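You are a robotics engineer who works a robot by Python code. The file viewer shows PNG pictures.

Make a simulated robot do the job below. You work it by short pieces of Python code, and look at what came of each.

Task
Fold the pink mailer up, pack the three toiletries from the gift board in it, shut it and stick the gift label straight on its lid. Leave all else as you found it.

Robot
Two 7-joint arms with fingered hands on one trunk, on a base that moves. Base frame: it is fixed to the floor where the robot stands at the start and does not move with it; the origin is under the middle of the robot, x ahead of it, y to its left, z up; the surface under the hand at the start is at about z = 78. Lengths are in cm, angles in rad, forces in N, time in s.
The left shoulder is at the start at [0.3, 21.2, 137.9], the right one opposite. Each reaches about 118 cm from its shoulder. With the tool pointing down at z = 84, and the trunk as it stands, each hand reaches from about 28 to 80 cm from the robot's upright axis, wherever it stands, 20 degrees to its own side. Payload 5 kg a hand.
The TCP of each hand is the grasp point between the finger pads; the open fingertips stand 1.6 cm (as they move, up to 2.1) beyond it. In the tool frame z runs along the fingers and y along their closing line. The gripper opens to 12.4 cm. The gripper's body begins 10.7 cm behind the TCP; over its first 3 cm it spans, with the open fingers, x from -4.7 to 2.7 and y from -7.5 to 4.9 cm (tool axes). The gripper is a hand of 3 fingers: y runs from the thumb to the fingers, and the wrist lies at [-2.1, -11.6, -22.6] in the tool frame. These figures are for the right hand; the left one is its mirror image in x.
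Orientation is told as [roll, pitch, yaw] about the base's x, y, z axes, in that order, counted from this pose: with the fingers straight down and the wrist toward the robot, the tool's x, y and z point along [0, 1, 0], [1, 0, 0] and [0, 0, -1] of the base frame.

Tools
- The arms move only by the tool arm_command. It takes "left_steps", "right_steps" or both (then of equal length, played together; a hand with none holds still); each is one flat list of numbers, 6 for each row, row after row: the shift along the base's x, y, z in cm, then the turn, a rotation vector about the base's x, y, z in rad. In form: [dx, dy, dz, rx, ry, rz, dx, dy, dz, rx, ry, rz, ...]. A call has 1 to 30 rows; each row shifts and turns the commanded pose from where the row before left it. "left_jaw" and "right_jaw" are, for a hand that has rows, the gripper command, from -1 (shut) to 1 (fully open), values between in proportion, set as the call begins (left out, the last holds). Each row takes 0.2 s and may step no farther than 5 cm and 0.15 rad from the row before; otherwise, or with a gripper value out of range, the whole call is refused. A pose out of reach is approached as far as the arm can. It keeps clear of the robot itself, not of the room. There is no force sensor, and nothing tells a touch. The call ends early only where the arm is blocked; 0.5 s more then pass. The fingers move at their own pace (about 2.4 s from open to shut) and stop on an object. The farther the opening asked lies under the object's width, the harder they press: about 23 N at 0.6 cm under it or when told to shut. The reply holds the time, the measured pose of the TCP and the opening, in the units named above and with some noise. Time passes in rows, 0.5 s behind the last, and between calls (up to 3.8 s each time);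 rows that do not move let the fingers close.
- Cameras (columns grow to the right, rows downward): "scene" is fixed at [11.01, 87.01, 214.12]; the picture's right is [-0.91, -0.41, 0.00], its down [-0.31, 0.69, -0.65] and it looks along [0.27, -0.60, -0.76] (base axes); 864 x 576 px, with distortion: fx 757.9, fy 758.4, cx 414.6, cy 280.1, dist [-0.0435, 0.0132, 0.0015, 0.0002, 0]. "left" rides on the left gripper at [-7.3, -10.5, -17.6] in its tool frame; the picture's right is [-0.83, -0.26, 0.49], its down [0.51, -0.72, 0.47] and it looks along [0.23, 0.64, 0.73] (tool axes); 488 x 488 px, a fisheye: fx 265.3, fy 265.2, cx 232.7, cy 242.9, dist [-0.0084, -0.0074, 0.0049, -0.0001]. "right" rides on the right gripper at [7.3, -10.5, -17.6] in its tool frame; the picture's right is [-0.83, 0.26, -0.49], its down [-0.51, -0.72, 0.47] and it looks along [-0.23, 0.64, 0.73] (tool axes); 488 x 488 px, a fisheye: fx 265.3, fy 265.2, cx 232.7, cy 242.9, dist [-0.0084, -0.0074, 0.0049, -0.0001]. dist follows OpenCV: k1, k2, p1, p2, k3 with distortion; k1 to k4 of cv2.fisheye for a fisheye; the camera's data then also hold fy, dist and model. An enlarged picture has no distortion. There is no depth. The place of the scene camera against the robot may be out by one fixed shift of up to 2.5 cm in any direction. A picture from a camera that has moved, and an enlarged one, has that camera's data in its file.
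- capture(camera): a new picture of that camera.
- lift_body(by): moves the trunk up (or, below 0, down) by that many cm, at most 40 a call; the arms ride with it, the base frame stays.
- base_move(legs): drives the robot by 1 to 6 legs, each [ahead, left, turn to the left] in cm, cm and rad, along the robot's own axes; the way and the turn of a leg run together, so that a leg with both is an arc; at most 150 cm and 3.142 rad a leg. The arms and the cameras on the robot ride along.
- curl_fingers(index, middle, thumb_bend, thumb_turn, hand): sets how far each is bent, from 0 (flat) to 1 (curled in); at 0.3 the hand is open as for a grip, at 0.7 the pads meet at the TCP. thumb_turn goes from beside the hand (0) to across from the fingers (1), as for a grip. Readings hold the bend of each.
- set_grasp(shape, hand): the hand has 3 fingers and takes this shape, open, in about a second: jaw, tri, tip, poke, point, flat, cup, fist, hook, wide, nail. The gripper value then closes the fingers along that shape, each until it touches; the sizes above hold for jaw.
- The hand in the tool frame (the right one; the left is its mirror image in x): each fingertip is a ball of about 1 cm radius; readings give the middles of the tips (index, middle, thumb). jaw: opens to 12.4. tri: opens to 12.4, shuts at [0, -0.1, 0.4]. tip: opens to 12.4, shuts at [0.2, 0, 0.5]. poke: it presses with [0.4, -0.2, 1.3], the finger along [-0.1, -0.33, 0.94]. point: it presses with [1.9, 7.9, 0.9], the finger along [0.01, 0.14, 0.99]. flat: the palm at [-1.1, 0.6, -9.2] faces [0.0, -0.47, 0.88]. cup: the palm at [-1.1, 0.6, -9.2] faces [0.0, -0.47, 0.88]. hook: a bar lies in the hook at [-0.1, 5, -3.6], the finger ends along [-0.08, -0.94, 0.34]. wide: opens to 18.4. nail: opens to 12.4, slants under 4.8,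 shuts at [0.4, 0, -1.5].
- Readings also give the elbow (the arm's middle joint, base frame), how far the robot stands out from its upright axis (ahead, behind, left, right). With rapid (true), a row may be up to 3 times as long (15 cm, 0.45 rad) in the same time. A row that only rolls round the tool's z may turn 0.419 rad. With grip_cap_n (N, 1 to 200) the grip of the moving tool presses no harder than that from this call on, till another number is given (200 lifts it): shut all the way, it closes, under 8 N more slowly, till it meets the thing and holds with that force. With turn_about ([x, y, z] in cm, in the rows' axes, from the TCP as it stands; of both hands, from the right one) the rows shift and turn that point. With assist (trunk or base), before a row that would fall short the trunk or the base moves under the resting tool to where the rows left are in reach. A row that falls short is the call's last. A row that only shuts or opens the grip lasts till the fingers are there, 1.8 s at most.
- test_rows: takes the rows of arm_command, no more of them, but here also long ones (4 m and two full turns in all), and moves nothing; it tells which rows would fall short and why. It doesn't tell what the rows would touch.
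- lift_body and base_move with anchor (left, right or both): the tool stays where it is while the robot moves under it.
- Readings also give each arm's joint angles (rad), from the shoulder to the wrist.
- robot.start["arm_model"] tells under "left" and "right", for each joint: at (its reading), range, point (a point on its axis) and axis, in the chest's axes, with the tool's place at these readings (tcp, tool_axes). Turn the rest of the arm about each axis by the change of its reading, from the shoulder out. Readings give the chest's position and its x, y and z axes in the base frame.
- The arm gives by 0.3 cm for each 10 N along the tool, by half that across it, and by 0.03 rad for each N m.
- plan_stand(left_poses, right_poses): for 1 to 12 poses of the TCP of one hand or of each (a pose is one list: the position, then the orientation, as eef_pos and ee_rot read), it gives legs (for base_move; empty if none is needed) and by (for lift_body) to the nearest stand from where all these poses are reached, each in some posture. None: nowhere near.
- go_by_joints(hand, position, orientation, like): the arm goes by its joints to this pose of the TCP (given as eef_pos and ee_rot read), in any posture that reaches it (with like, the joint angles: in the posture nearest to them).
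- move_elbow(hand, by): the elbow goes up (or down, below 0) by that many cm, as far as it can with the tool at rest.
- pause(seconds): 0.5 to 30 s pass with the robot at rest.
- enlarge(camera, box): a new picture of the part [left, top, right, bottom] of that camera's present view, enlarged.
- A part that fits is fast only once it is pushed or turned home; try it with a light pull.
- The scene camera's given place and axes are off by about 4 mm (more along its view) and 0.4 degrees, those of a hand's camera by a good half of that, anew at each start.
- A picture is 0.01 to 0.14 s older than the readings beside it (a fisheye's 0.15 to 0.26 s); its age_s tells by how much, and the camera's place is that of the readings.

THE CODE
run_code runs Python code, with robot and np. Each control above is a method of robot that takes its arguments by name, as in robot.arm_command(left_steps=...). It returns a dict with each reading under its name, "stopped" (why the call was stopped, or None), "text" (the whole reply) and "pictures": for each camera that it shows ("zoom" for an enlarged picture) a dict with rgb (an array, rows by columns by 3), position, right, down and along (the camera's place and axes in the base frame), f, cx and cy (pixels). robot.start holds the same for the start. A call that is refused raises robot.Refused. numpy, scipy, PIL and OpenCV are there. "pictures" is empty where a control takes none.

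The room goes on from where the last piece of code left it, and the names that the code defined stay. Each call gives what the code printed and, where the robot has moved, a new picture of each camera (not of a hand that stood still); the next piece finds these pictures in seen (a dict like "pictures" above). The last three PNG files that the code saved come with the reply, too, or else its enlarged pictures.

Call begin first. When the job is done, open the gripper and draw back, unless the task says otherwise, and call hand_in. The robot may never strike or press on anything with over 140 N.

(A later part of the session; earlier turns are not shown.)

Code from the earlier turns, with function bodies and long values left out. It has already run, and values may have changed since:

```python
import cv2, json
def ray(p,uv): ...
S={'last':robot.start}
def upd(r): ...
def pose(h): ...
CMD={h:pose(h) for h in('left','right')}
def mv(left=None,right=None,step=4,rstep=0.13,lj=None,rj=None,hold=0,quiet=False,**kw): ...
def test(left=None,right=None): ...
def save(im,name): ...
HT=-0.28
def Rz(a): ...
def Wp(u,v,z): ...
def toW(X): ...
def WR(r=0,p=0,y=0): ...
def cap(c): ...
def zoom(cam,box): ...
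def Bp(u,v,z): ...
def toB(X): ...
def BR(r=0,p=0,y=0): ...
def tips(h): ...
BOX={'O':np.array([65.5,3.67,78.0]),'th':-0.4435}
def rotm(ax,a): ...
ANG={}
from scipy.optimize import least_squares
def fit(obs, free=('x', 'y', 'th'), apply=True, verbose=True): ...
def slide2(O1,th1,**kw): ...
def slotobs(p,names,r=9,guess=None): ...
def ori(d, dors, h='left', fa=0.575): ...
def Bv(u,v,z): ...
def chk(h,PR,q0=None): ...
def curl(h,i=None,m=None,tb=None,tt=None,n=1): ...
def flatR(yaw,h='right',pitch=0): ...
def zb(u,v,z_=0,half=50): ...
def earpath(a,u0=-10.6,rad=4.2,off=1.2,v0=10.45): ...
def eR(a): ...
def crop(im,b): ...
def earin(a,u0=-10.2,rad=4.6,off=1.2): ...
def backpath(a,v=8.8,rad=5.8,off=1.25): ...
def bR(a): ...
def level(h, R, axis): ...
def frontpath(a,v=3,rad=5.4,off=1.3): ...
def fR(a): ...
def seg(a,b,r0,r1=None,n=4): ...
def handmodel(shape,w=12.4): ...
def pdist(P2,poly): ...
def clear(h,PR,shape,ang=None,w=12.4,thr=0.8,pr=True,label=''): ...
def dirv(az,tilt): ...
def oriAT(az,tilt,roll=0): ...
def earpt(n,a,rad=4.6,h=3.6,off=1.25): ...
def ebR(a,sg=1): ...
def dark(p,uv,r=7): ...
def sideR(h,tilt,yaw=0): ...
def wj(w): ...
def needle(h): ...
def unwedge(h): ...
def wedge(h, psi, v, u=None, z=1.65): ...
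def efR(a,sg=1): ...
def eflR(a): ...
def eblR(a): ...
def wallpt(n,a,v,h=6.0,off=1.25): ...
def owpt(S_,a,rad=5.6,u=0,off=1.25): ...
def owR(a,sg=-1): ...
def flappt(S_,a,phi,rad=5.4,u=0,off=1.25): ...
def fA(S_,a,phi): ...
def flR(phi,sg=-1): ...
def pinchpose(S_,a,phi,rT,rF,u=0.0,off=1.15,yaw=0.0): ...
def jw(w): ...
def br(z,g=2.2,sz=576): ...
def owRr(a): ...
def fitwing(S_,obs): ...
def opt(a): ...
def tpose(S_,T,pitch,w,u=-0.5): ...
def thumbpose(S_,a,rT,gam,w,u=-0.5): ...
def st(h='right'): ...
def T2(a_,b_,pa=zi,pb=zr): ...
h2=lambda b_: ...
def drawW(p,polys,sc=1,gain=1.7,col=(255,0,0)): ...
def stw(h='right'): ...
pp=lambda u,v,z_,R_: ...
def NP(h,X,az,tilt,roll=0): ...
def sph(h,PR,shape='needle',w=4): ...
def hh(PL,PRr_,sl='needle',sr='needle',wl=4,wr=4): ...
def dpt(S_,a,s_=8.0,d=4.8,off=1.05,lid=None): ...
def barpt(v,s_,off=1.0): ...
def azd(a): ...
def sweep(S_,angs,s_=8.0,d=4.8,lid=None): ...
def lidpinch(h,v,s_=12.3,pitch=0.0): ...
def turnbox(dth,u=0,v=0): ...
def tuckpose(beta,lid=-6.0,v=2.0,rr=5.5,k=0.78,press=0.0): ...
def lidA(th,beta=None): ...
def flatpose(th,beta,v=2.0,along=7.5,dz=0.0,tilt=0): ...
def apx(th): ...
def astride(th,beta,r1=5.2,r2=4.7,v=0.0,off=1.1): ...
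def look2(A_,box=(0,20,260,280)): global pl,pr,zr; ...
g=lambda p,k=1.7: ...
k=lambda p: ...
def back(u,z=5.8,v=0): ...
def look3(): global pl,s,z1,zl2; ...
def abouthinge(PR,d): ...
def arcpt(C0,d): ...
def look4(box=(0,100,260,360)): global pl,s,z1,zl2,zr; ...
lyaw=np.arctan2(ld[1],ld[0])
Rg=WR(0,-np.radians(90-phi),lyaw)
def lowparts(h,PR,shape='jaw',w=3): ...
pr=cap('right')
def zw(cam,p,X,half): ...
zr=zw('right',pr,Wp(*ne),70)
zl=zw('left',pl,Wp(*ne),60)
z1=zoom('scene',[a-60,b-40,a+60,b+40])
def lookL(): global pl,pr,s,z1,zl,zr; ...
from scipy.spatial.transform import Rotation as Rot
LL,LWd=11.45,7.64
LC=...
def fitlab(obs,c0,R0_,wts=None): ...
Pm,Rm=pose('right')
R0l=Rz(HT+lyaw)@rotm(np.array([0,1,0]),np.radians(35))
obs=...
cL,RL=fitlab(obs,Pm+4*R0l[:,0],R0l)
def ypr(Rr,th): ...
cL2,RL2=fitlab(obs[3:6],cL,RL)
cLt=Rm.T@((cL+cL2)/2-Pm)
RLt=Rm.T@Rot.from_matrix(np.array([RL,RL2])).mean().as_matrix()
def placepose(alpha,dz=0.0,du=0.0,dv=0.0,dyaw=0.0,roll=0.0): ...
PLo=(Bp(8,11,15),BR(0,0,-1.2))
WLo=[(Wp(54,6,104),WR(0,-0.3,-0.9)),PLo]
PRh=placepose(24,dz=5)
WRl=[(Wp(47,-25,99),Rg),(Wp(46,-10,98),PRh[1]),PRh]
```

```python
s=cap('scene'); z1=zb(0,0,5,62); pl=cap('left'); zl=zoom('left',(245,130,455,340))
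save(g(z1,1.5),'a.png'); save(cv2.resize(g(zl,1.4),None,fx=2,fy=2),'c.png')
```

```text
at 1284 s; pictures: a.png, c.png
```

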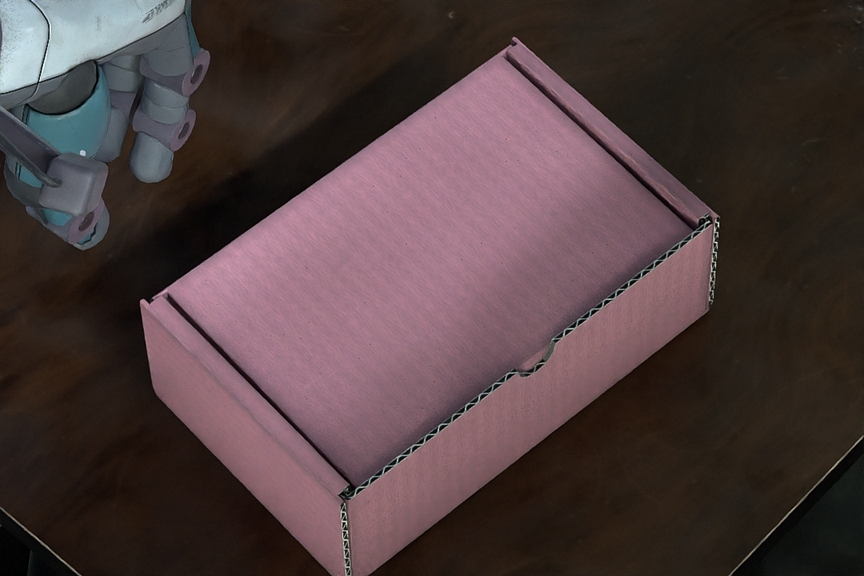

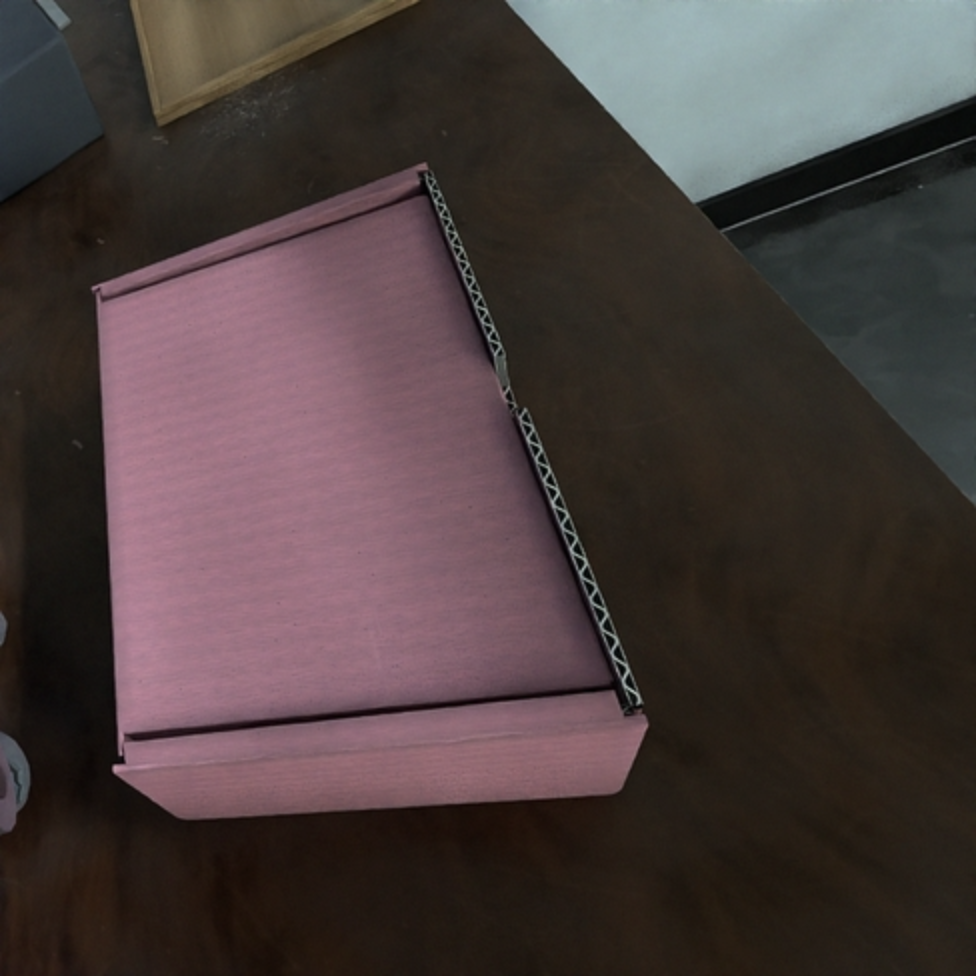

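```python
k2=lambda p:((p[0]+0.5)/2-0.5,(p[1]+0.5)/2-0.5)
cs={'BL':((140,301),(113,767)),'BR':((514,37),(92,288)),'FR':((719,216),(427,163)),'FL':((341,499),(647,718)),
    'lBL':((167,294),(126,738)),'lBR':((504,55),(102,300)),'lFR':((695,229),(424,193)),'lFL':((355,487),(613,688))}
def tri2(obs):
    A=np.zeros((3,3));b=np.zeros(3);rs=[ray(p,uv) for p,uv in obs]
    for c,d in rs: M=np.eye(3)-np.outer(d,d); A+=M; b+=M@c
    X=np.linalg.solve(A,b); return X,[round(float(np.linalg.norm((X-c)-d*((X-c)@d))),2) for c,d in rs]
def onplane(p,uv,zz):
    c,d=ray(p,uv); return c+d*(zz-c[2])/d[2]
for n,(a,b) in cs.items():
    X,e=tri2([(z1,a),(zl,k2(b))]); zz=85.7 if n[0]!='l' else (85.55 if n[1]=='B' else 85.0)
    print(n,toB(X).round(2),e,'| scene',toB(onplane(z1,a,zz)).round(2),'left',toB(onplane(zl,k2(b),zz)).round(2))
```

```text
BL [ 6.42 11.1   7.96] [0.17, 0.17] | scene [ 6.6  11.18  7.7 ] left [ 6.49 10.85  7.7 ]
BR [  6.46 -10.6    7.98] [0.05, 0.05] | scene [  6.69 -10.77   7.7 ] left [  6.51 -10.87   7.7 ]
FR [ -7.05 -10.78   7.82] [0.02, 0.02] | scene [ -6.97 -10.86   7.7 ] left [ -7.08 -10.89   7.7 ]
FL [-7.05 11.02  8.06] [0.06, 0.06] | scene [-6.88 10.96  7.7 ] left [-7.13 10.85  7.7 ]
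lBL [ 5.88 10.15  8.09] [0.05, 0.05] | scene [ 6.19 10.02  7.55] left [6.06 9.92 7.55]
lBR [ 5.98 -9.54  8.03] [0.03, 0.03] | scene [ 6.29 -9.8   7.55] left [  6.12 -10.05   7.55]
lFR [-6.68 -9.67  7.46] [0.03, 0.03] | scene [-6.43 -9.94  7.  ] left [ -6.77 -10.15   7.  ]
lFL [-6.72 10.02  7.5 ] [0.06, 0.06] | scene [-6.49  9.91  7.  ] left [-6.81  9.8   7.  ]
at 1284 s; pictures: none, as the robot has not moved
```

```python
BOX['O']=Bp(-0.22,0.05,0); BOX['th']+=0.004
ANG.update({'B':90,'F':90,'lid':92.3,'tuck':88})
WRl=[(Wp(47,-25,99),Rg),(Wp(46,-10,98),PRh[1]),placepose(24,dz=5),placepose(20,dz=2.0)]
r=mv(right=WRl,step=1.5,rstep=0.05,hold=2,quiet=True,grip_cap_n=10); st('right'); print(toW(np.array(S['last']['right_elbow'])))
def lookP():
    global s,z1,pl,zl,pr,zr
    s=cap('scene'); z1=zb(0,-1,8,44); pl=cap('left'); pr=cap('right')
    zl=zw('left',pl,Bp(0,-2,9),90); zr=zw('right',pr,Bp(1,-1,9),75)
    save(g(z1,1.4),'a.png'); save(cv2.resize(g(zr,1.6),None,fx=2,fy=2),'b.png'); save(cv2.resize(g(zl,1.3),None,fx=2,fy=2),'c.png')
lookP()
```

```text
0.02 [0.71, 0.71, 0.69, 1.0] [-3.86 -2.12 13.82] [array([-3.35, -1.35, 14.12]), array([-3.41, -3.65, 14.12]), array([-3.88, -1.94, 12.55])]
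[-16.41 -16.99  91.  ]
at 1293 s; pictures: scene, right, a.png, b.png, c.png
```

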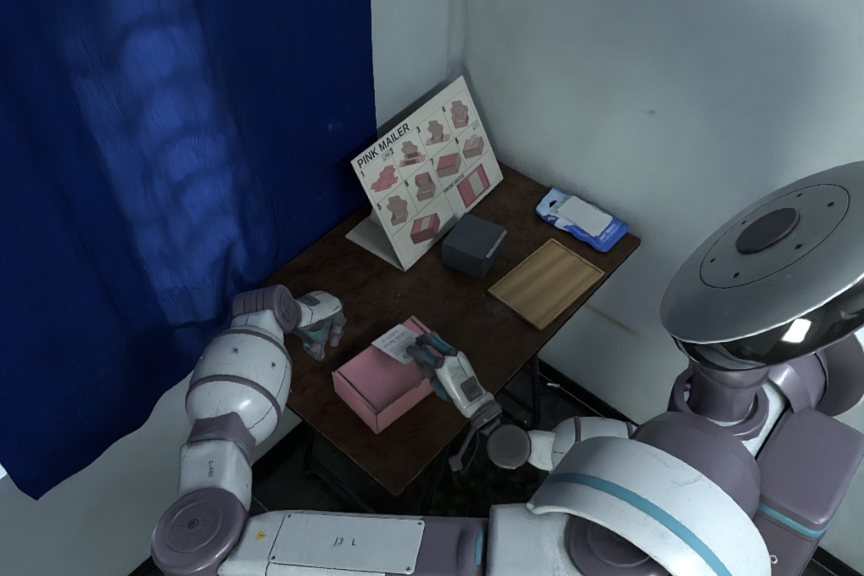

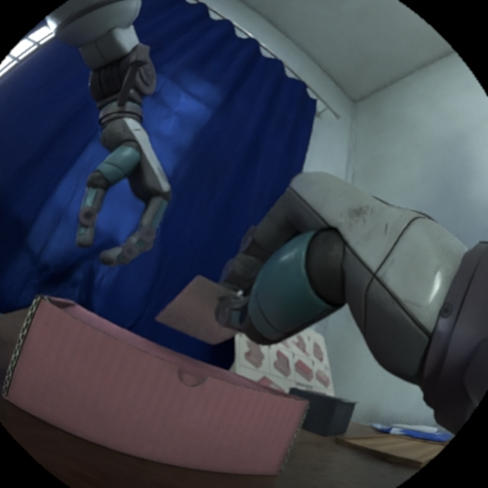

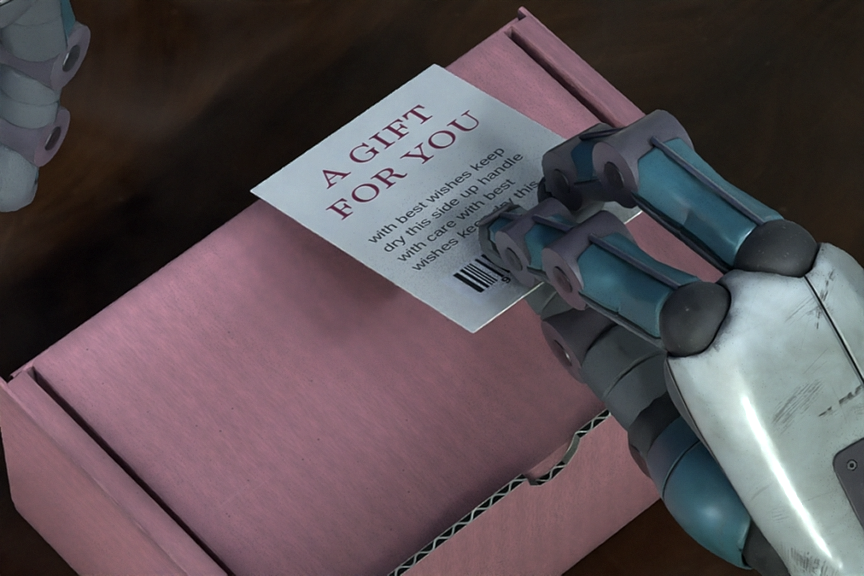

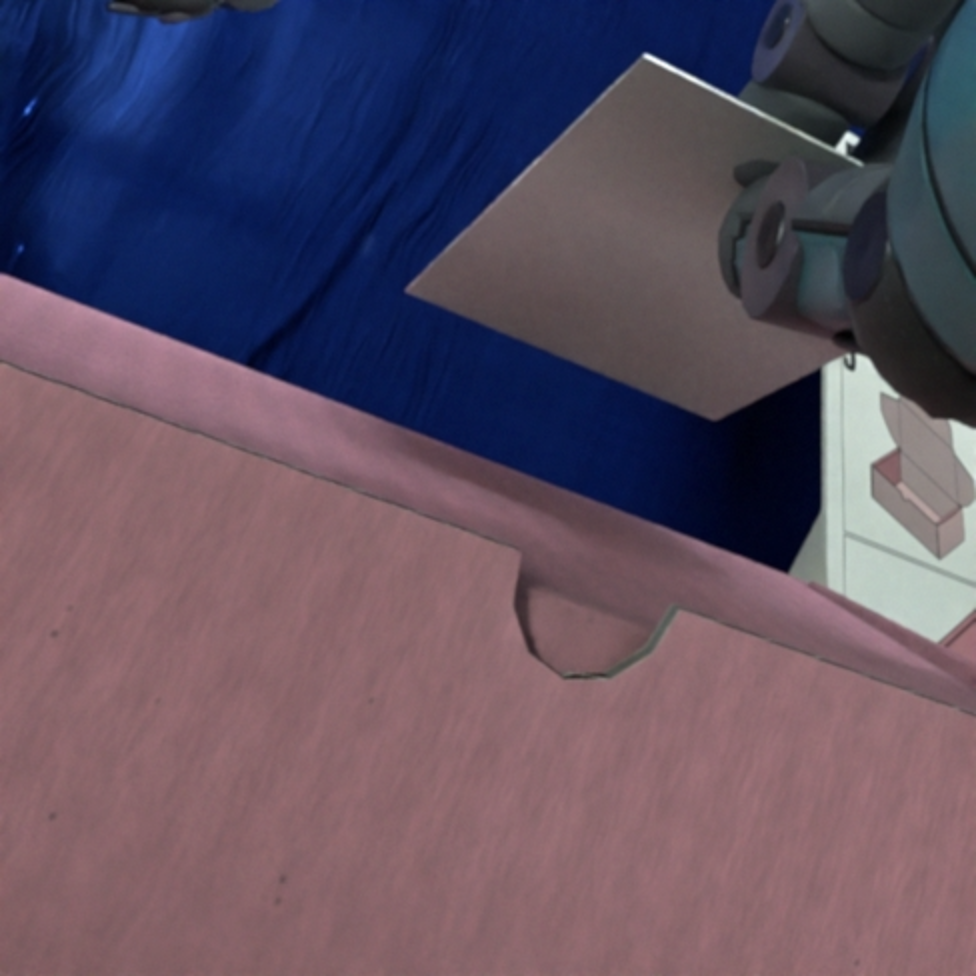

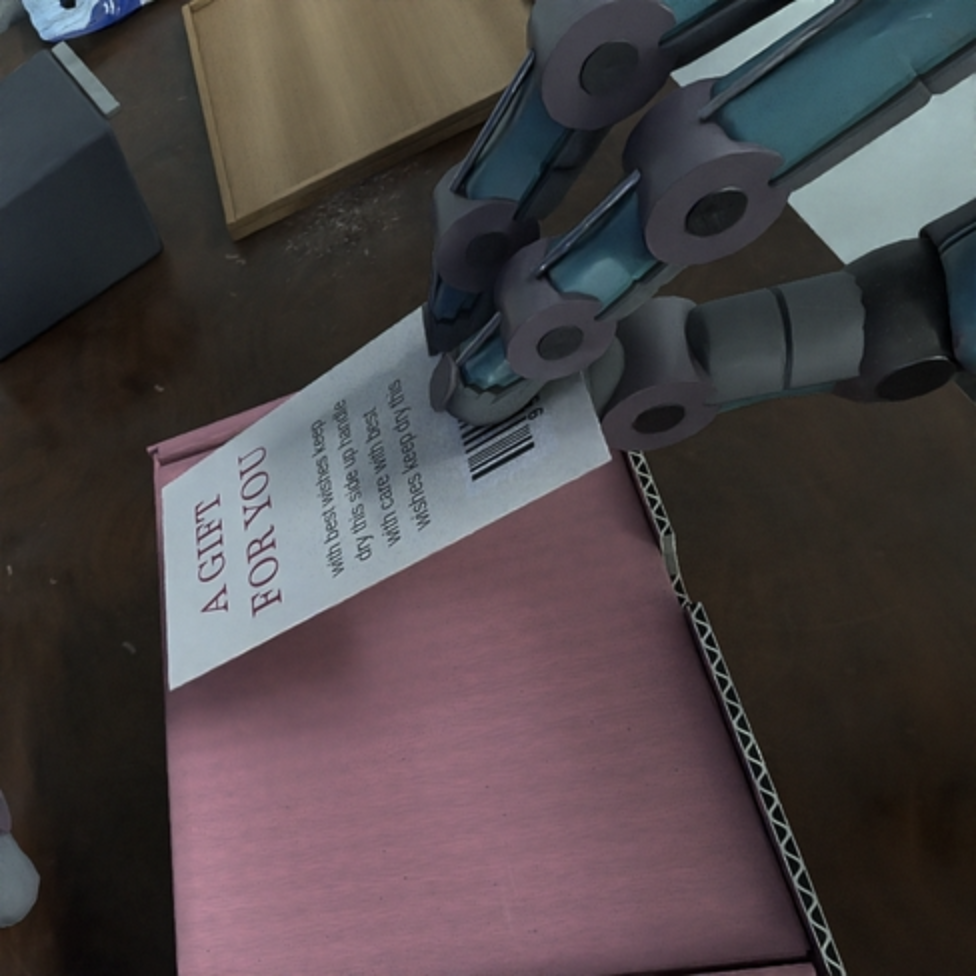

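```python
def labrep(c,Rr):
    print('centre',toB(c).round(2),'ypr',ypr(Rr,BOX['th']),{n:toB(c+Rr@p).round(2).tolist() for n,p in LC.items()})
Pm,Rm=pose('right')
obs=[(z1,'FL',(250,191)),(z1,'FR',(435,64)),(z1,'NL',(473,333)),(zl,'FL',k2((170,690))),(zl,'FR',k2((162,488))),(zl,'NL',k2((610,460))),(zr,'NL',k2((644,54))),(zr,'FL',k2((405,292))),(zr,'FR',k2((717,420)))]
c0,R0l=Pm+Rm@cLt,Rm@RLt; labrep(c0,R0l)
cA,RA=fitlab(obs[:6],c0,R0l); labrep(cA,RA)
cB,RB=fitlab(obs,c0,R0l); labrep(cB,RB)
cC,RC=fitlab(obs[6:],c0,R0l); labrep(cC,RC)
for n in ('FL','FR','NL'):
    X,e=tri2([(o[0],o[2]) for o in obs[:6] if o[1]==n]); print(n,toB(X).round(2),e)
```

```text
centre [ 0.32 -2.22 12.02] ypr [-0.2 19.8 -0. ] {'FL': [5.71, 1.58, 10.07], 'FR': [5.69, -6.06, 10.08], 'NL': [-5.06, 1.61, 13.96], 'NR': [-5.08, -6.03, 13.97]}
res [0.09 0.12 0.08 0.11 0.09 0.12]
centre [ 0.12 -2.05 12.41] ypr [-0.9 20.4 -0.1] {'FL': [5.55, 1.69, 10.41], 'FR': [5.44, -5.95, 10.43], 'NL': [-5.19, 1.85, 14.4], 'NR': [-5.3, -5.79, 14.41]}
res [0.13 0.15 0.09 0.21 0.25 0.22 0.12 0.14 0.13]
centre [ 0.3  -2.3  11.94] ypr [-0.8 20.3 -0.4] {'FL': [5.72, 1.44, 9.93], 'FR': [5.62, -6.2, 9.98], 'NL': [-5.02, 1.6, 13.9], 'NR': [-5.11, -6.04, 13.96]}
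res [0. 0. 0.]
centre [ 0.22 -2.22 11.81] ypr [-0.9 20.2 -0.4] {'FL': [5.64, 1.52, 9.81], 'FR': [5.54, -6.12, 9.85], 'NL': [-5.1, 1.68, 13.76], 'NR': [-5.2, -5.96, 13.81]}
FL [ 5.39  1.83 10.7 ] [0.08, 0.08]
FR [ 5.32 -5.76 10.66] [0.08, 0.08]
NL [-5.13  1.77 14.27] [0.08, 0.08]
at 1293 s; pictures: none, as the robot has not moved
```

```python
PP=lambda dz,al=19: placepose(al,dz=dz,du=0.25,dv=0.0,dyaw=np.radians(0.8),roll=0.2)
r=mv(right=PP(0.35),step=0.5,rstep=0.03,hold=2,quiet=True); st('right')
lookP()
```

```text
0.02 [0.71, 0.71, 0.69, 1.0] [-3.81 -2.39 11.81] [array([-3.31, -1.61, 12.12]), array([-3.34, -3.92, 12.12]), array([-3.81, -2.21, 10.54])]
at 1294 s; pictures: scene, right, a.png, b.png, c.png
```

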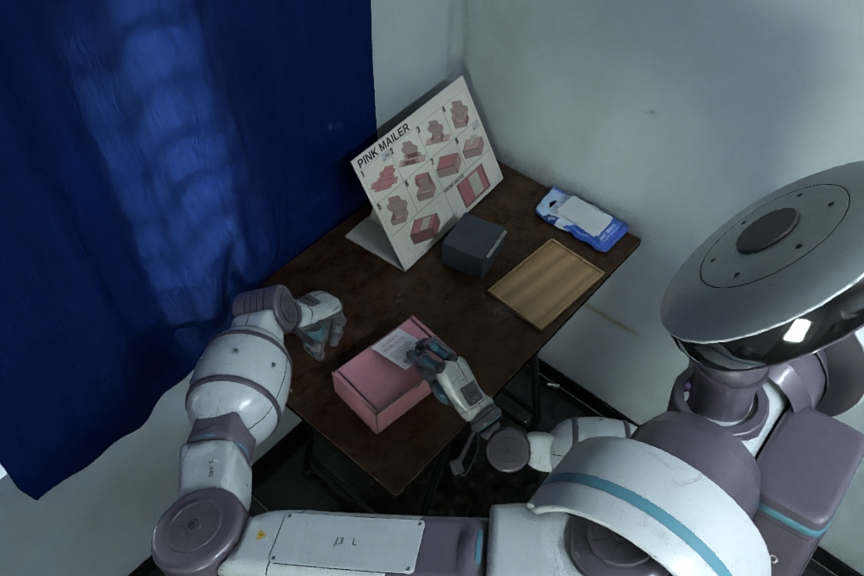

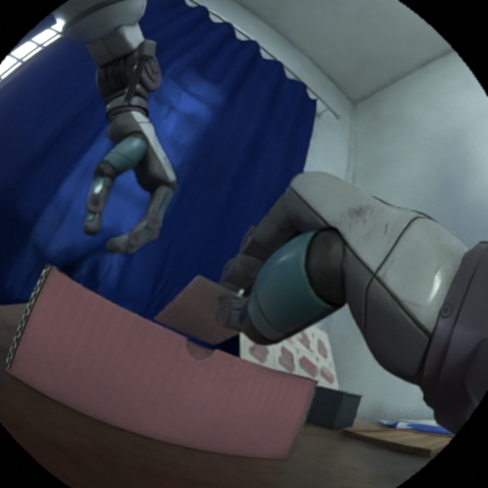

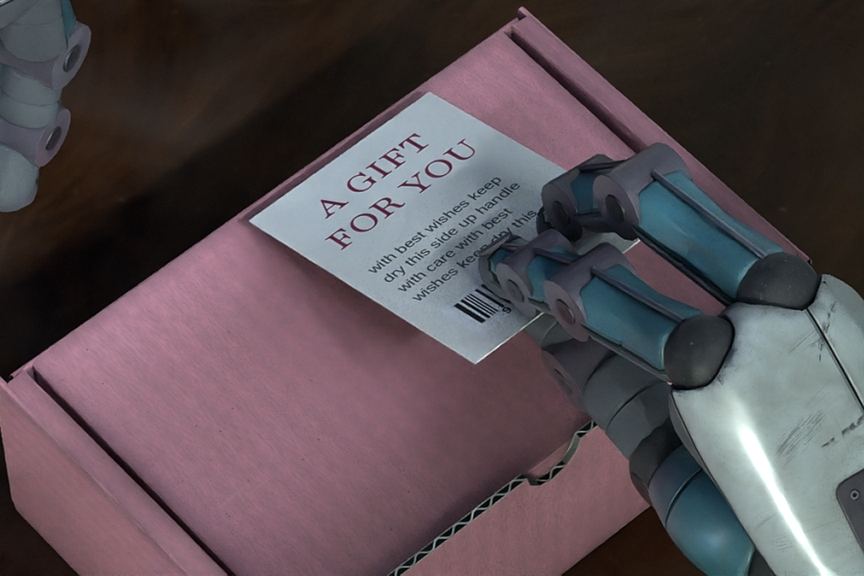

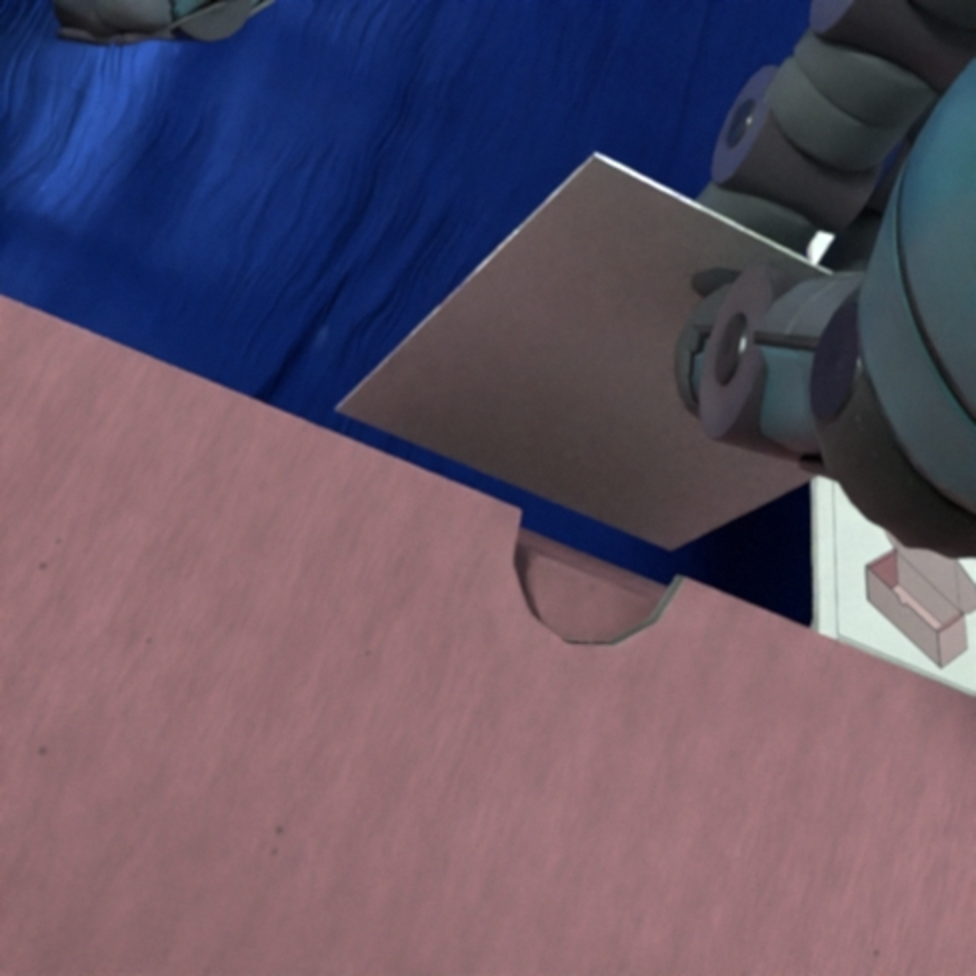

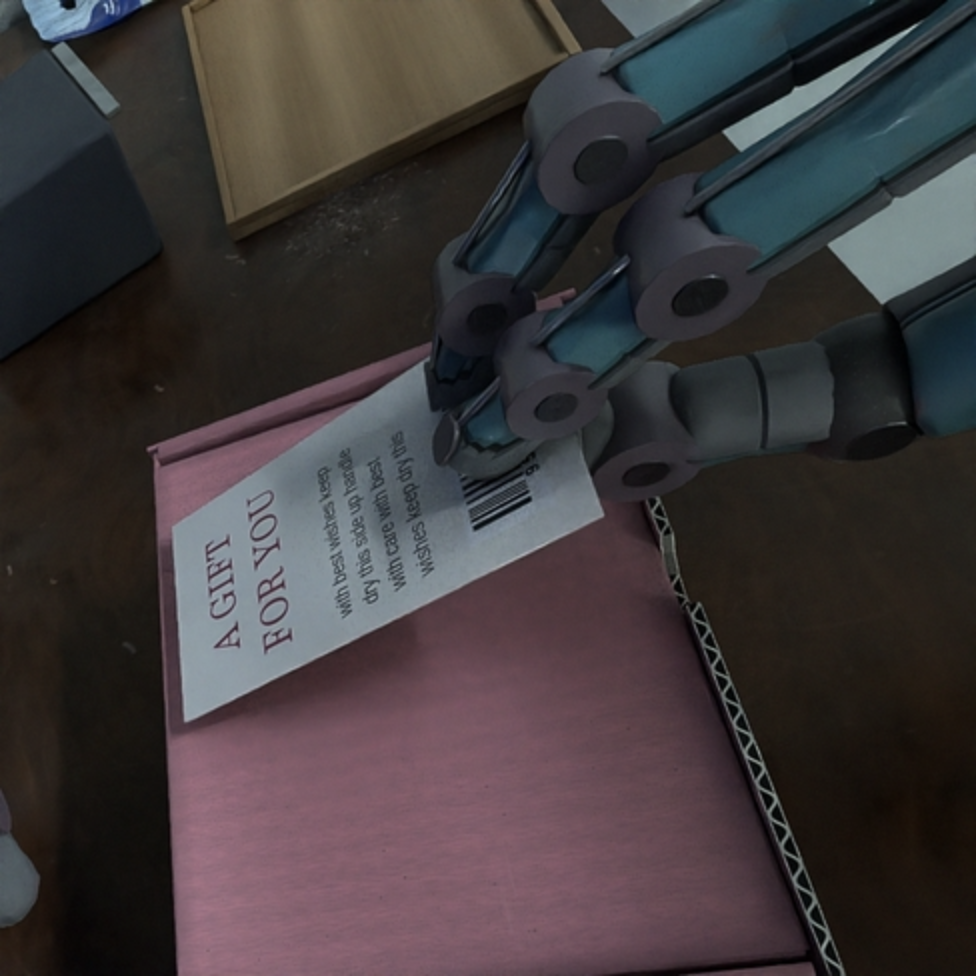

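```python
obs=[(z1,'FL',(248,220)),(z1,'FR',(429,92)),(z1,'NL',(475,364)),(zl,'FL',k2((185,722))),(zl,'FR',k2((172,527))),(zl,'NL',k2((604,516)))]
cA,RA=fitlab(obs,cA,RA); labrep(cA,RA)
for n in ('FL','FR','NL'):
    X,e=tri2([(o[0],o[2]) for o in obs if o[1]==n]); print(n,toB(X).round(2),e)
# hinge-edge silhouette in both views
for p,pts in ((z1,[(34,366),(505,29)]),(zl,[k2((155,480)),k2((177,970))])):
    print([toB(onplane(p,q,85.7)).round(2) for q in pts])
st('left'); print(S['last']['left_fingertips'])
```

```text
res [0.12 0.15 0.12 0.16 0.11 0.16]
centre [ 0.34 -2.14 10.62] ypr [ 0.1 19.4  0.2] {'FL': [5.73, 1.69, 8.73], 'FR': [5.74, -5.95, 8.7], 'NL': [-5.07, 1.67, 12.53], 'NR': [-5.06, -5.97, 12.5]}
FL [5.53 1.88 9.12] [0.11, 0.11]
FR [ 5.61 -5.71  8.99] [0.11, 0.11]
NL [-5.    1.58 12.38] [0.13, 0.13]
[array([6.41, 9.88, 7.7 ]), array([ 6.53, -9.83,  7.7 ])]
[array([ 6.65, -9.59,  7.7 ]), array([6.7 , 8.39, 7.7 ])]
2.11 [0.64, 0.64, 0.63, 1.0] [ 8.43 10.79 15.03] [array([ 8.26,  8.68, 14.51]), array([10.53,  9.48, 14.66]), array([ 7.64, 12.69, 14.63])]
[[-0.9, 1.91, 0.53], [1.51, 1.96, 0.38], [-0.07, -2.06, 0.39]]
at 1294 s; pictures: none, as the robot has not moved
```

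```python
Rlp=BR(0,0,-1.42); wl_=3.4
midL=np.array([-0.45,-0.05,0.48])
def lp(u,z,v=-2.05): return (Bp(u,v,z)-Rlp@midL,Rlp)
WLp=[(Bp(8,4,15),Rlp),lp(5.3,11.0)]
print(test(left=WLp+[lp(5,8.8),lp(-5,8.4)])['text'].split('\n')[0])
for w in WLp+[lp(5,8.8)]: print(hh(w,PP(-0.25),'jaw','jaw',wl_,0))
r=mv(right=PP(-0.25),step=0.2,hold=1,quiet=True); st('right')
zr=zw('right',cap('right'),Bp(1,-1,9),75); save(cv2.resize(g(zr,1.6),None,fx=1.5,fy=1.5),'b.png')
r=mv(left=WLp,step=2,lj=jw(wl_),hold=2,quiet=True); st('left')
s=cap('scene'); z1=zb(0,-1,8,44); pl=cap('left'); zl=zw('left',pl,Bp(0,-2,9),110)
save(g(z1,1.4),'a.png'); save(cv2.resize(g(zl,1.3),None,fx=2,fy=2),'c.png')
```

```text
every row is in reach
left fingertips at the last pose, as now bent (base frame): [[45.6, 6.4, 86.3], [47.9, 5.7, 86.4], [47.5, 9.9, 86.5]]
every row is in reach
(8.8, 'index', 'index')
(6.1, 'index', 'middle')
(5.8, 'index', 'middle')
0.02 [0.71, 0.71, 0.69, 1.0] [-3.78 -2.36 11.17] [array([-3.28, -1.58, 11.48]), array([-3.31, -3.88, 11.48]), array([-3.78, -2.18,  9.9 ])]
3.52 [0.59, 0.59, 0.59, 1.0] [ 5.88 -2.14 11.4 ] [array([ 5.37, -4.98, 10.93]), array([ 7.77, -4.63, 10.9 ]), array([ 5.47,  0.72, 11.07])]
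at 1297 s; pictures: scene, right, left, b.png, a.png, c.png
```

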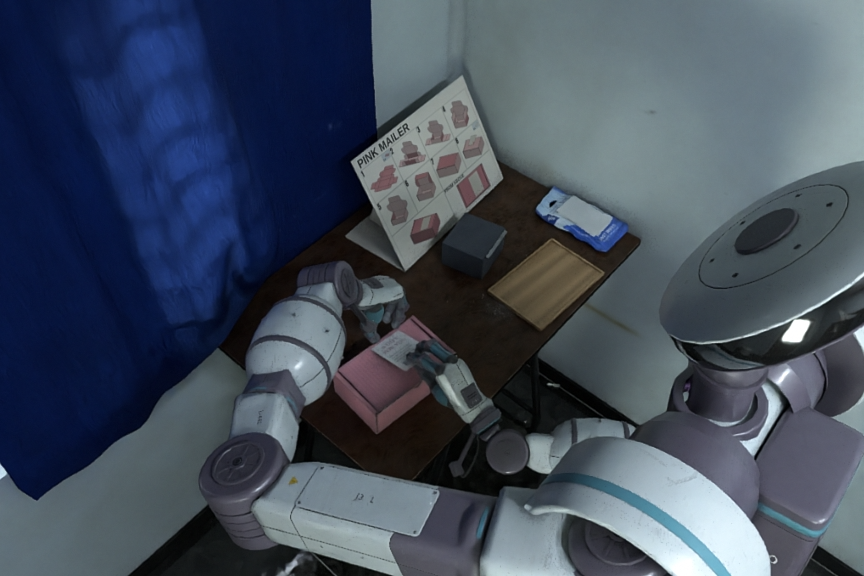

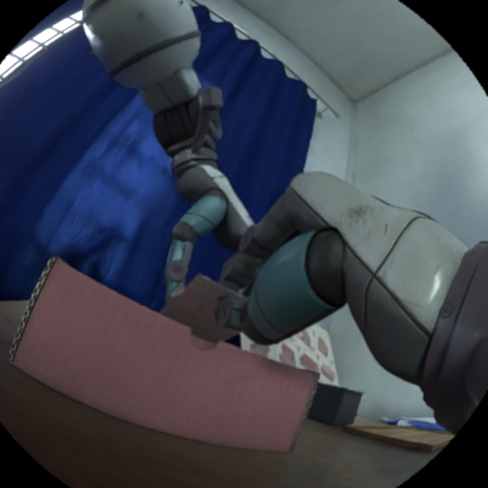

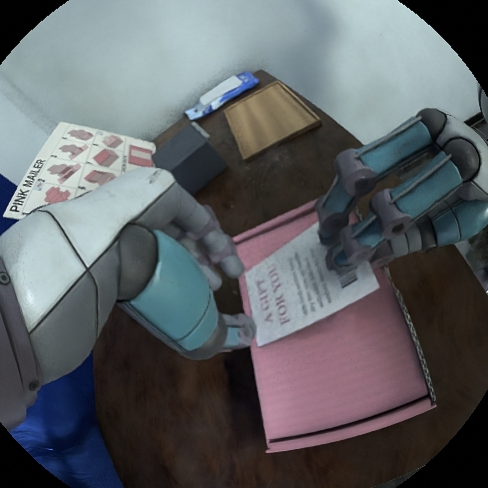

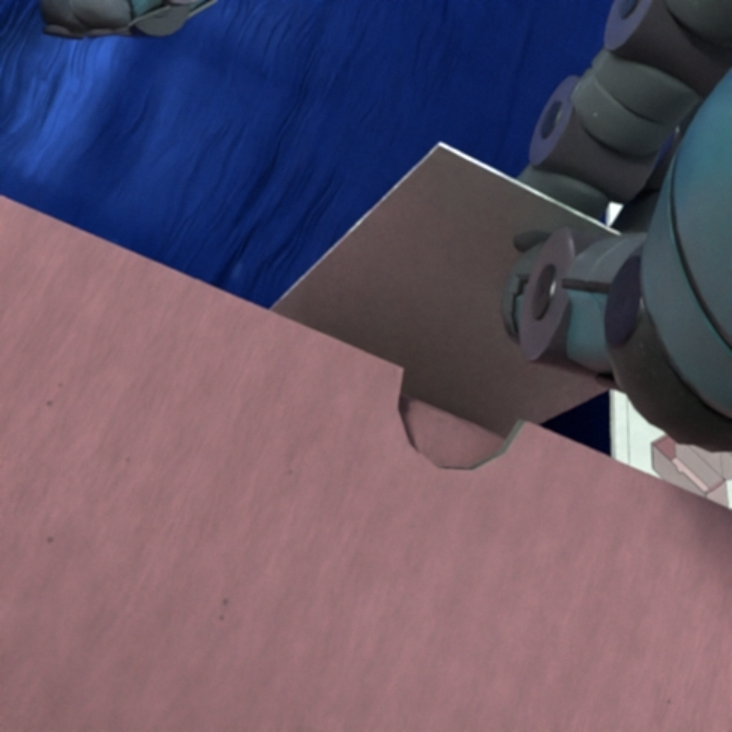

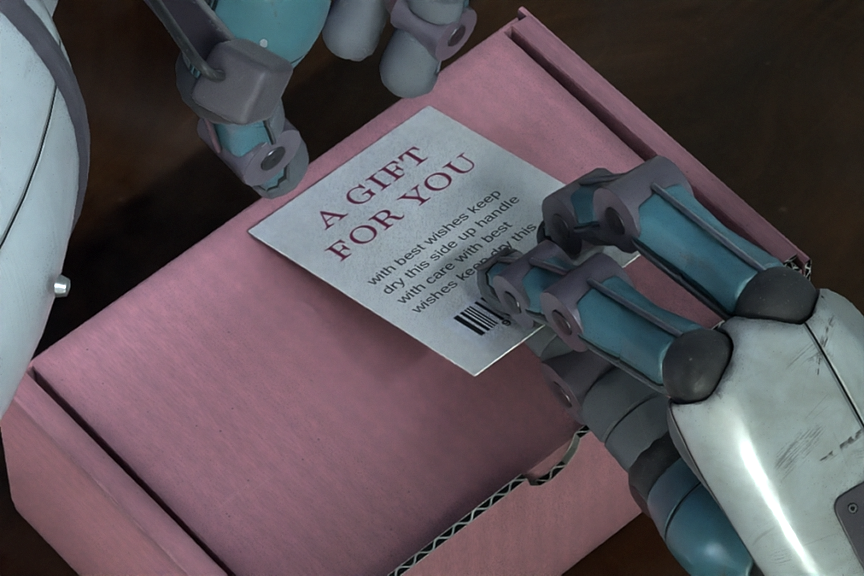

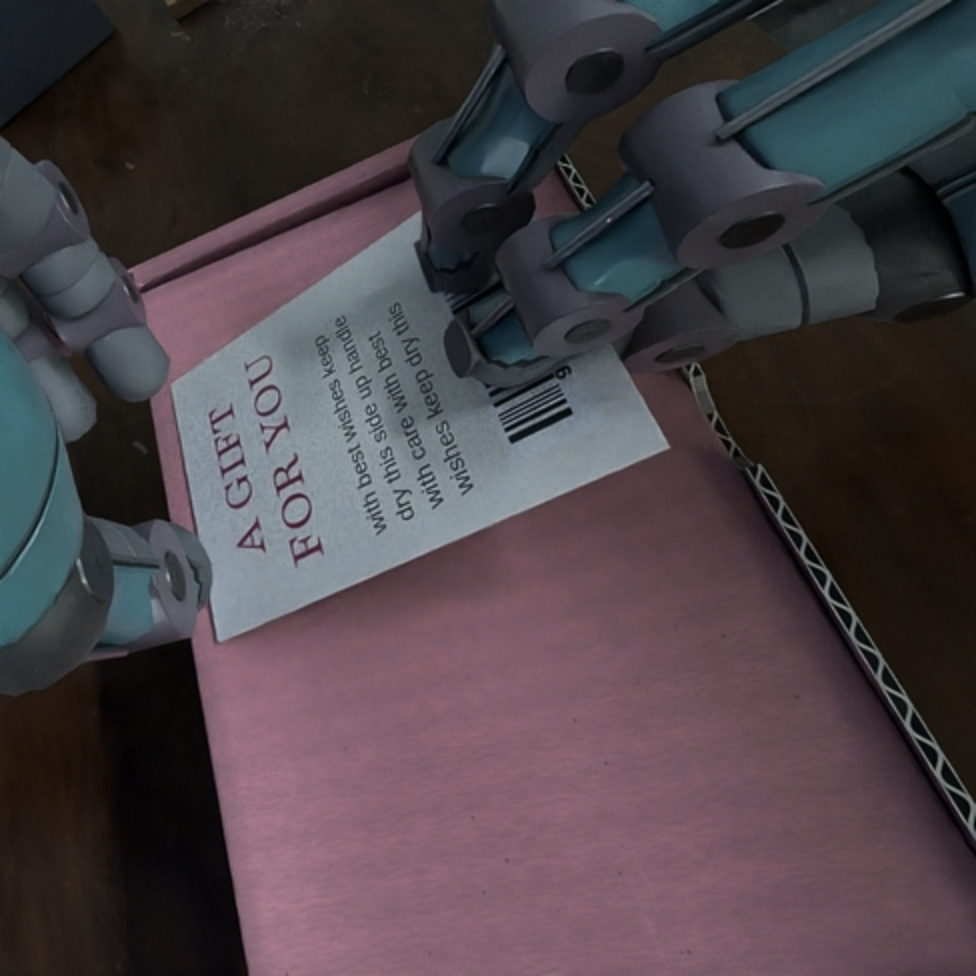

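```python
Rlp=rotm(Bv(1,0,0),-0.022)@BR(0,0,-1.43)
r=mv(left=[lp(5.15,9.4),lp(5.15,8.7)],step=0.3,hold=2,quiet=True); st('left'); st('right')
def lookQ():
    global s,z1,pl,zl
    s=cap('scene'); z1=zb(0,-1,8,44); pl=cap('left'); zl=zw('left',pl,Bp(0,-2,9),110)
    save(g(z1,1.4),'a.png'); save(cv2.resize(g(zl,1.3),None,fx=2,fy=2),'c.png')
lookQ()
```

```text
3.47 [0.59, 0.59, 0.59, 1.0] [ 5.72 -2.15  9.39] [array([ 5.18, -4.99,  8.97]), array([ 7.59, -4.66,  8.93]), array([5.45, 0.56, 9.  ])]
0.02 [0.71, 0.71, 0.69, 1.0] [-3.82 -2.26 11.12] [array([-3.25, -1.42, 11.47]), array([-3.35, -3.78, 11.43]), array([-3.83, -2.08,  9.85])]
at 1299 s; pictures: scene, left, a.png, c.png
```

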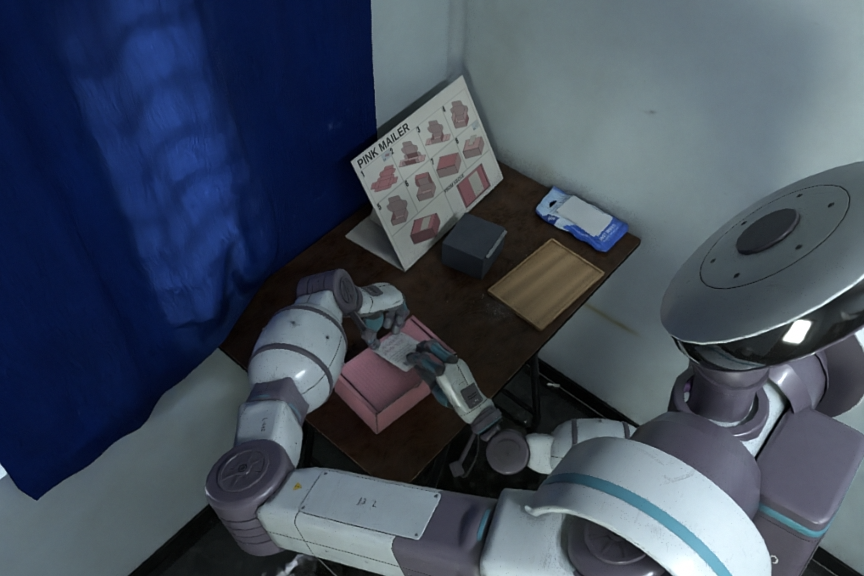

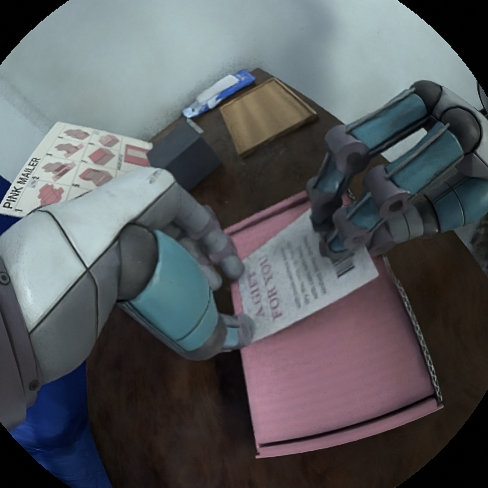

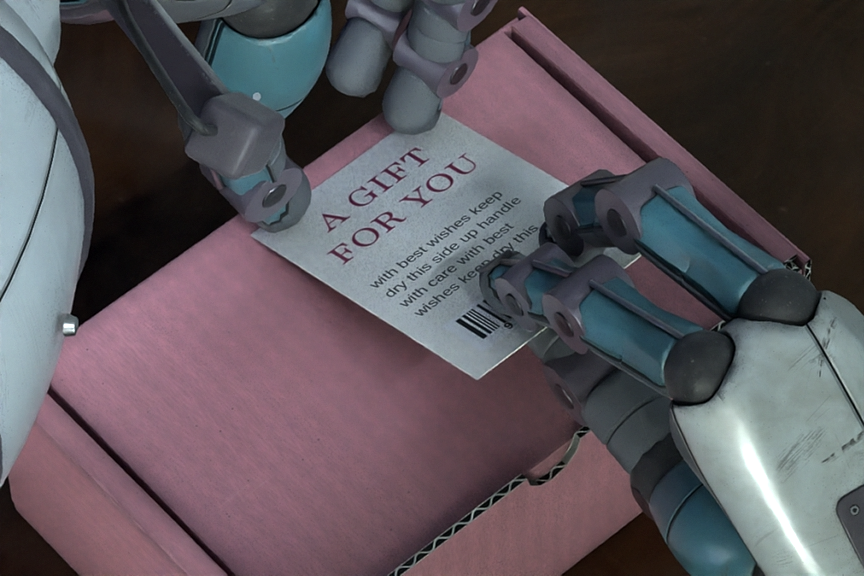

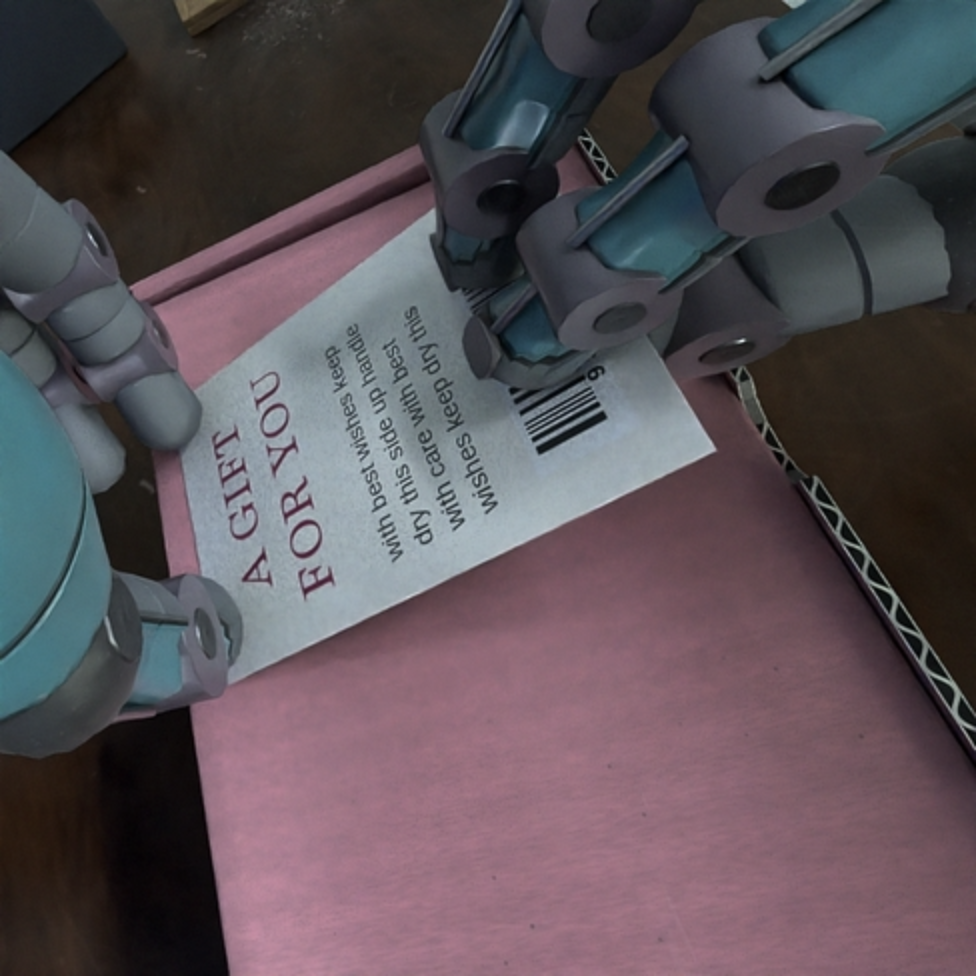

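```python
r=upd(robot.curl_fingers(hand='right',index=0.56,middle=0.56)); st('right'); st('left')
lookQ()
```

```text
1.25 [0.67, 0.66, 0.69, 1.0] [-3.84 -2.27 11.16] [array([-2.9 , -1.6 , 12.37]), array([-3.09, -3.87, 12.55]), array([-3.74, -2.25,  9.89])]
3.63 [0.59, 0.59, 0.58, 1.0] [ 5.79 -2.14  9.43] [array([ 5.25, -4.98,  9.01]), array([ 7.66, -4.65,  8.97]), array([5.58, 0.7 , 9.07])]
at 1301 s; pictures: scene, right, a.png, c.png
```

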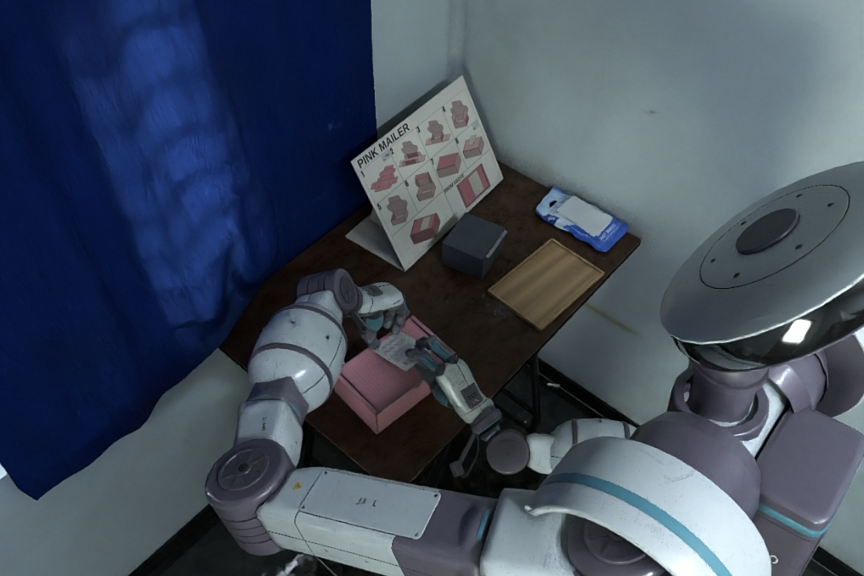

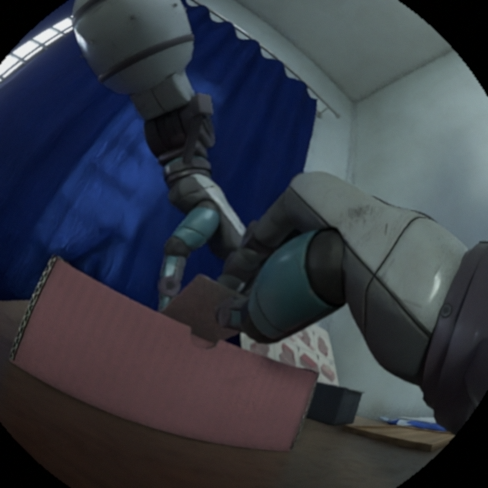

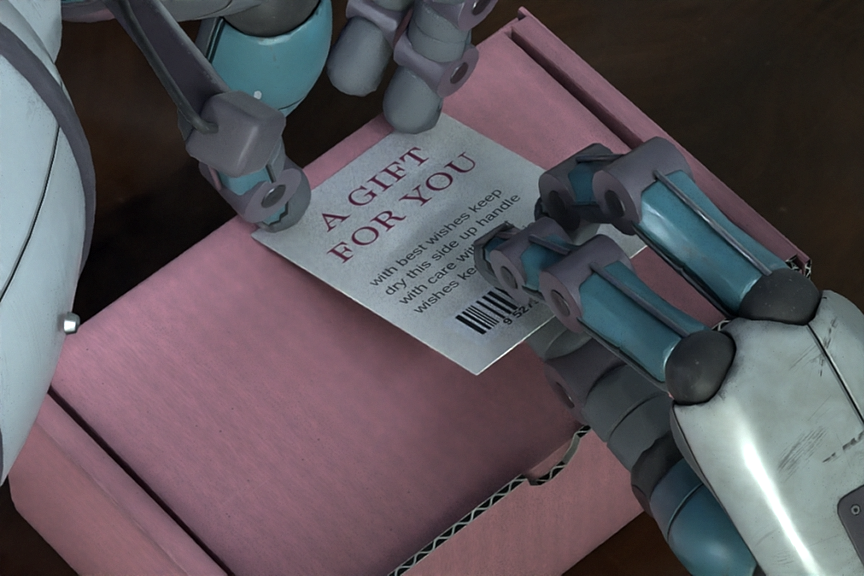

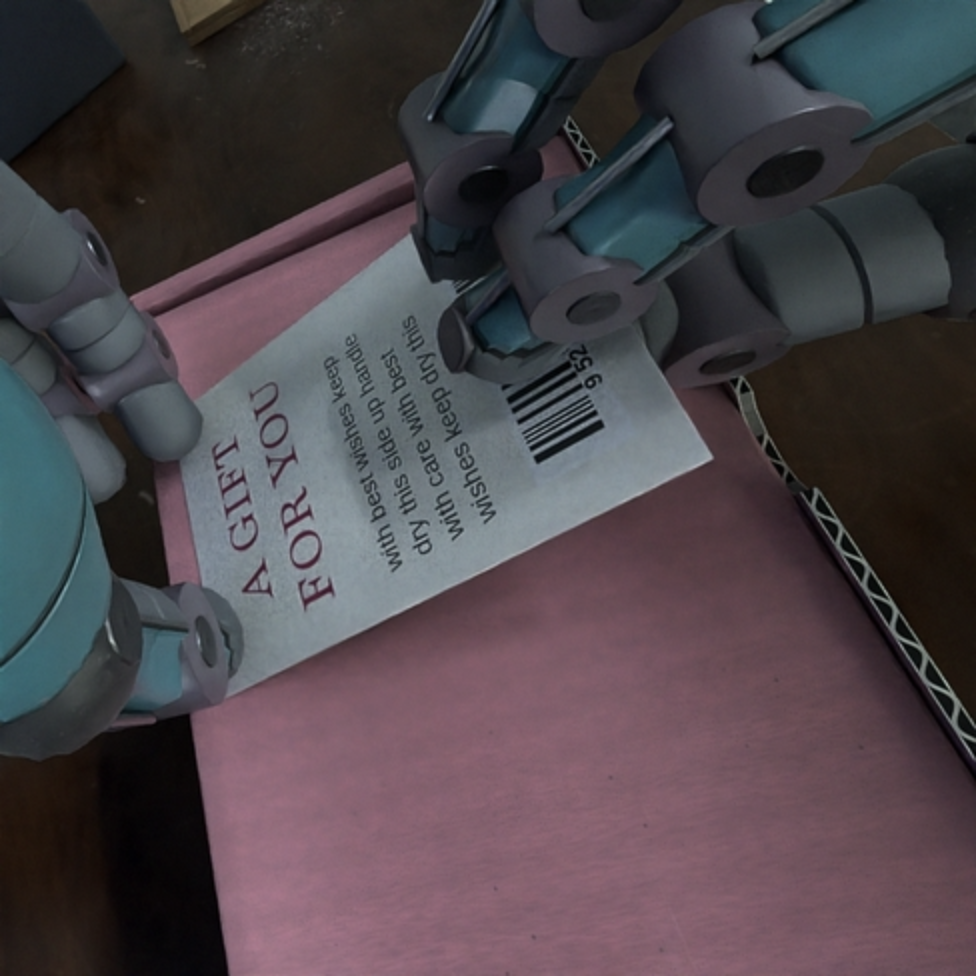

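```python
P_,R_=CMD['right']
r=mv(right=[(P_+Bv(-1.25,0,-0.25),R_),(P_+Bv(-2.45,0,-0.65),R_),(P_+Bv(-3.55,0,-0.8),R_),(P_+Bv(-5.5,0,-0.7),R_)],step=0.3,hold=2,quiet=True); st('right'); st('left')
lookQ()
```

```text
2.81 [0.56, 0.56, 0.69, 1.0] [-9.18 -2.38 10.53] [array([-7.94, -1.85, 13.43]), array([-7.94, -4.1 , 13.38]), array([-9.14, -2.29,  9.4 ])]
3.42 [0.59, 0.6, 0.59, 1.0] [ 5.71 -2.06  9.25] [array([ 5.28, -4.88,  8.8 ]), array([ 7.55, -4.46,  8.79]), array([5.36, 0.64, 8.93])]
at 1305 s; pictures: scene, right, a.png, c.png
```

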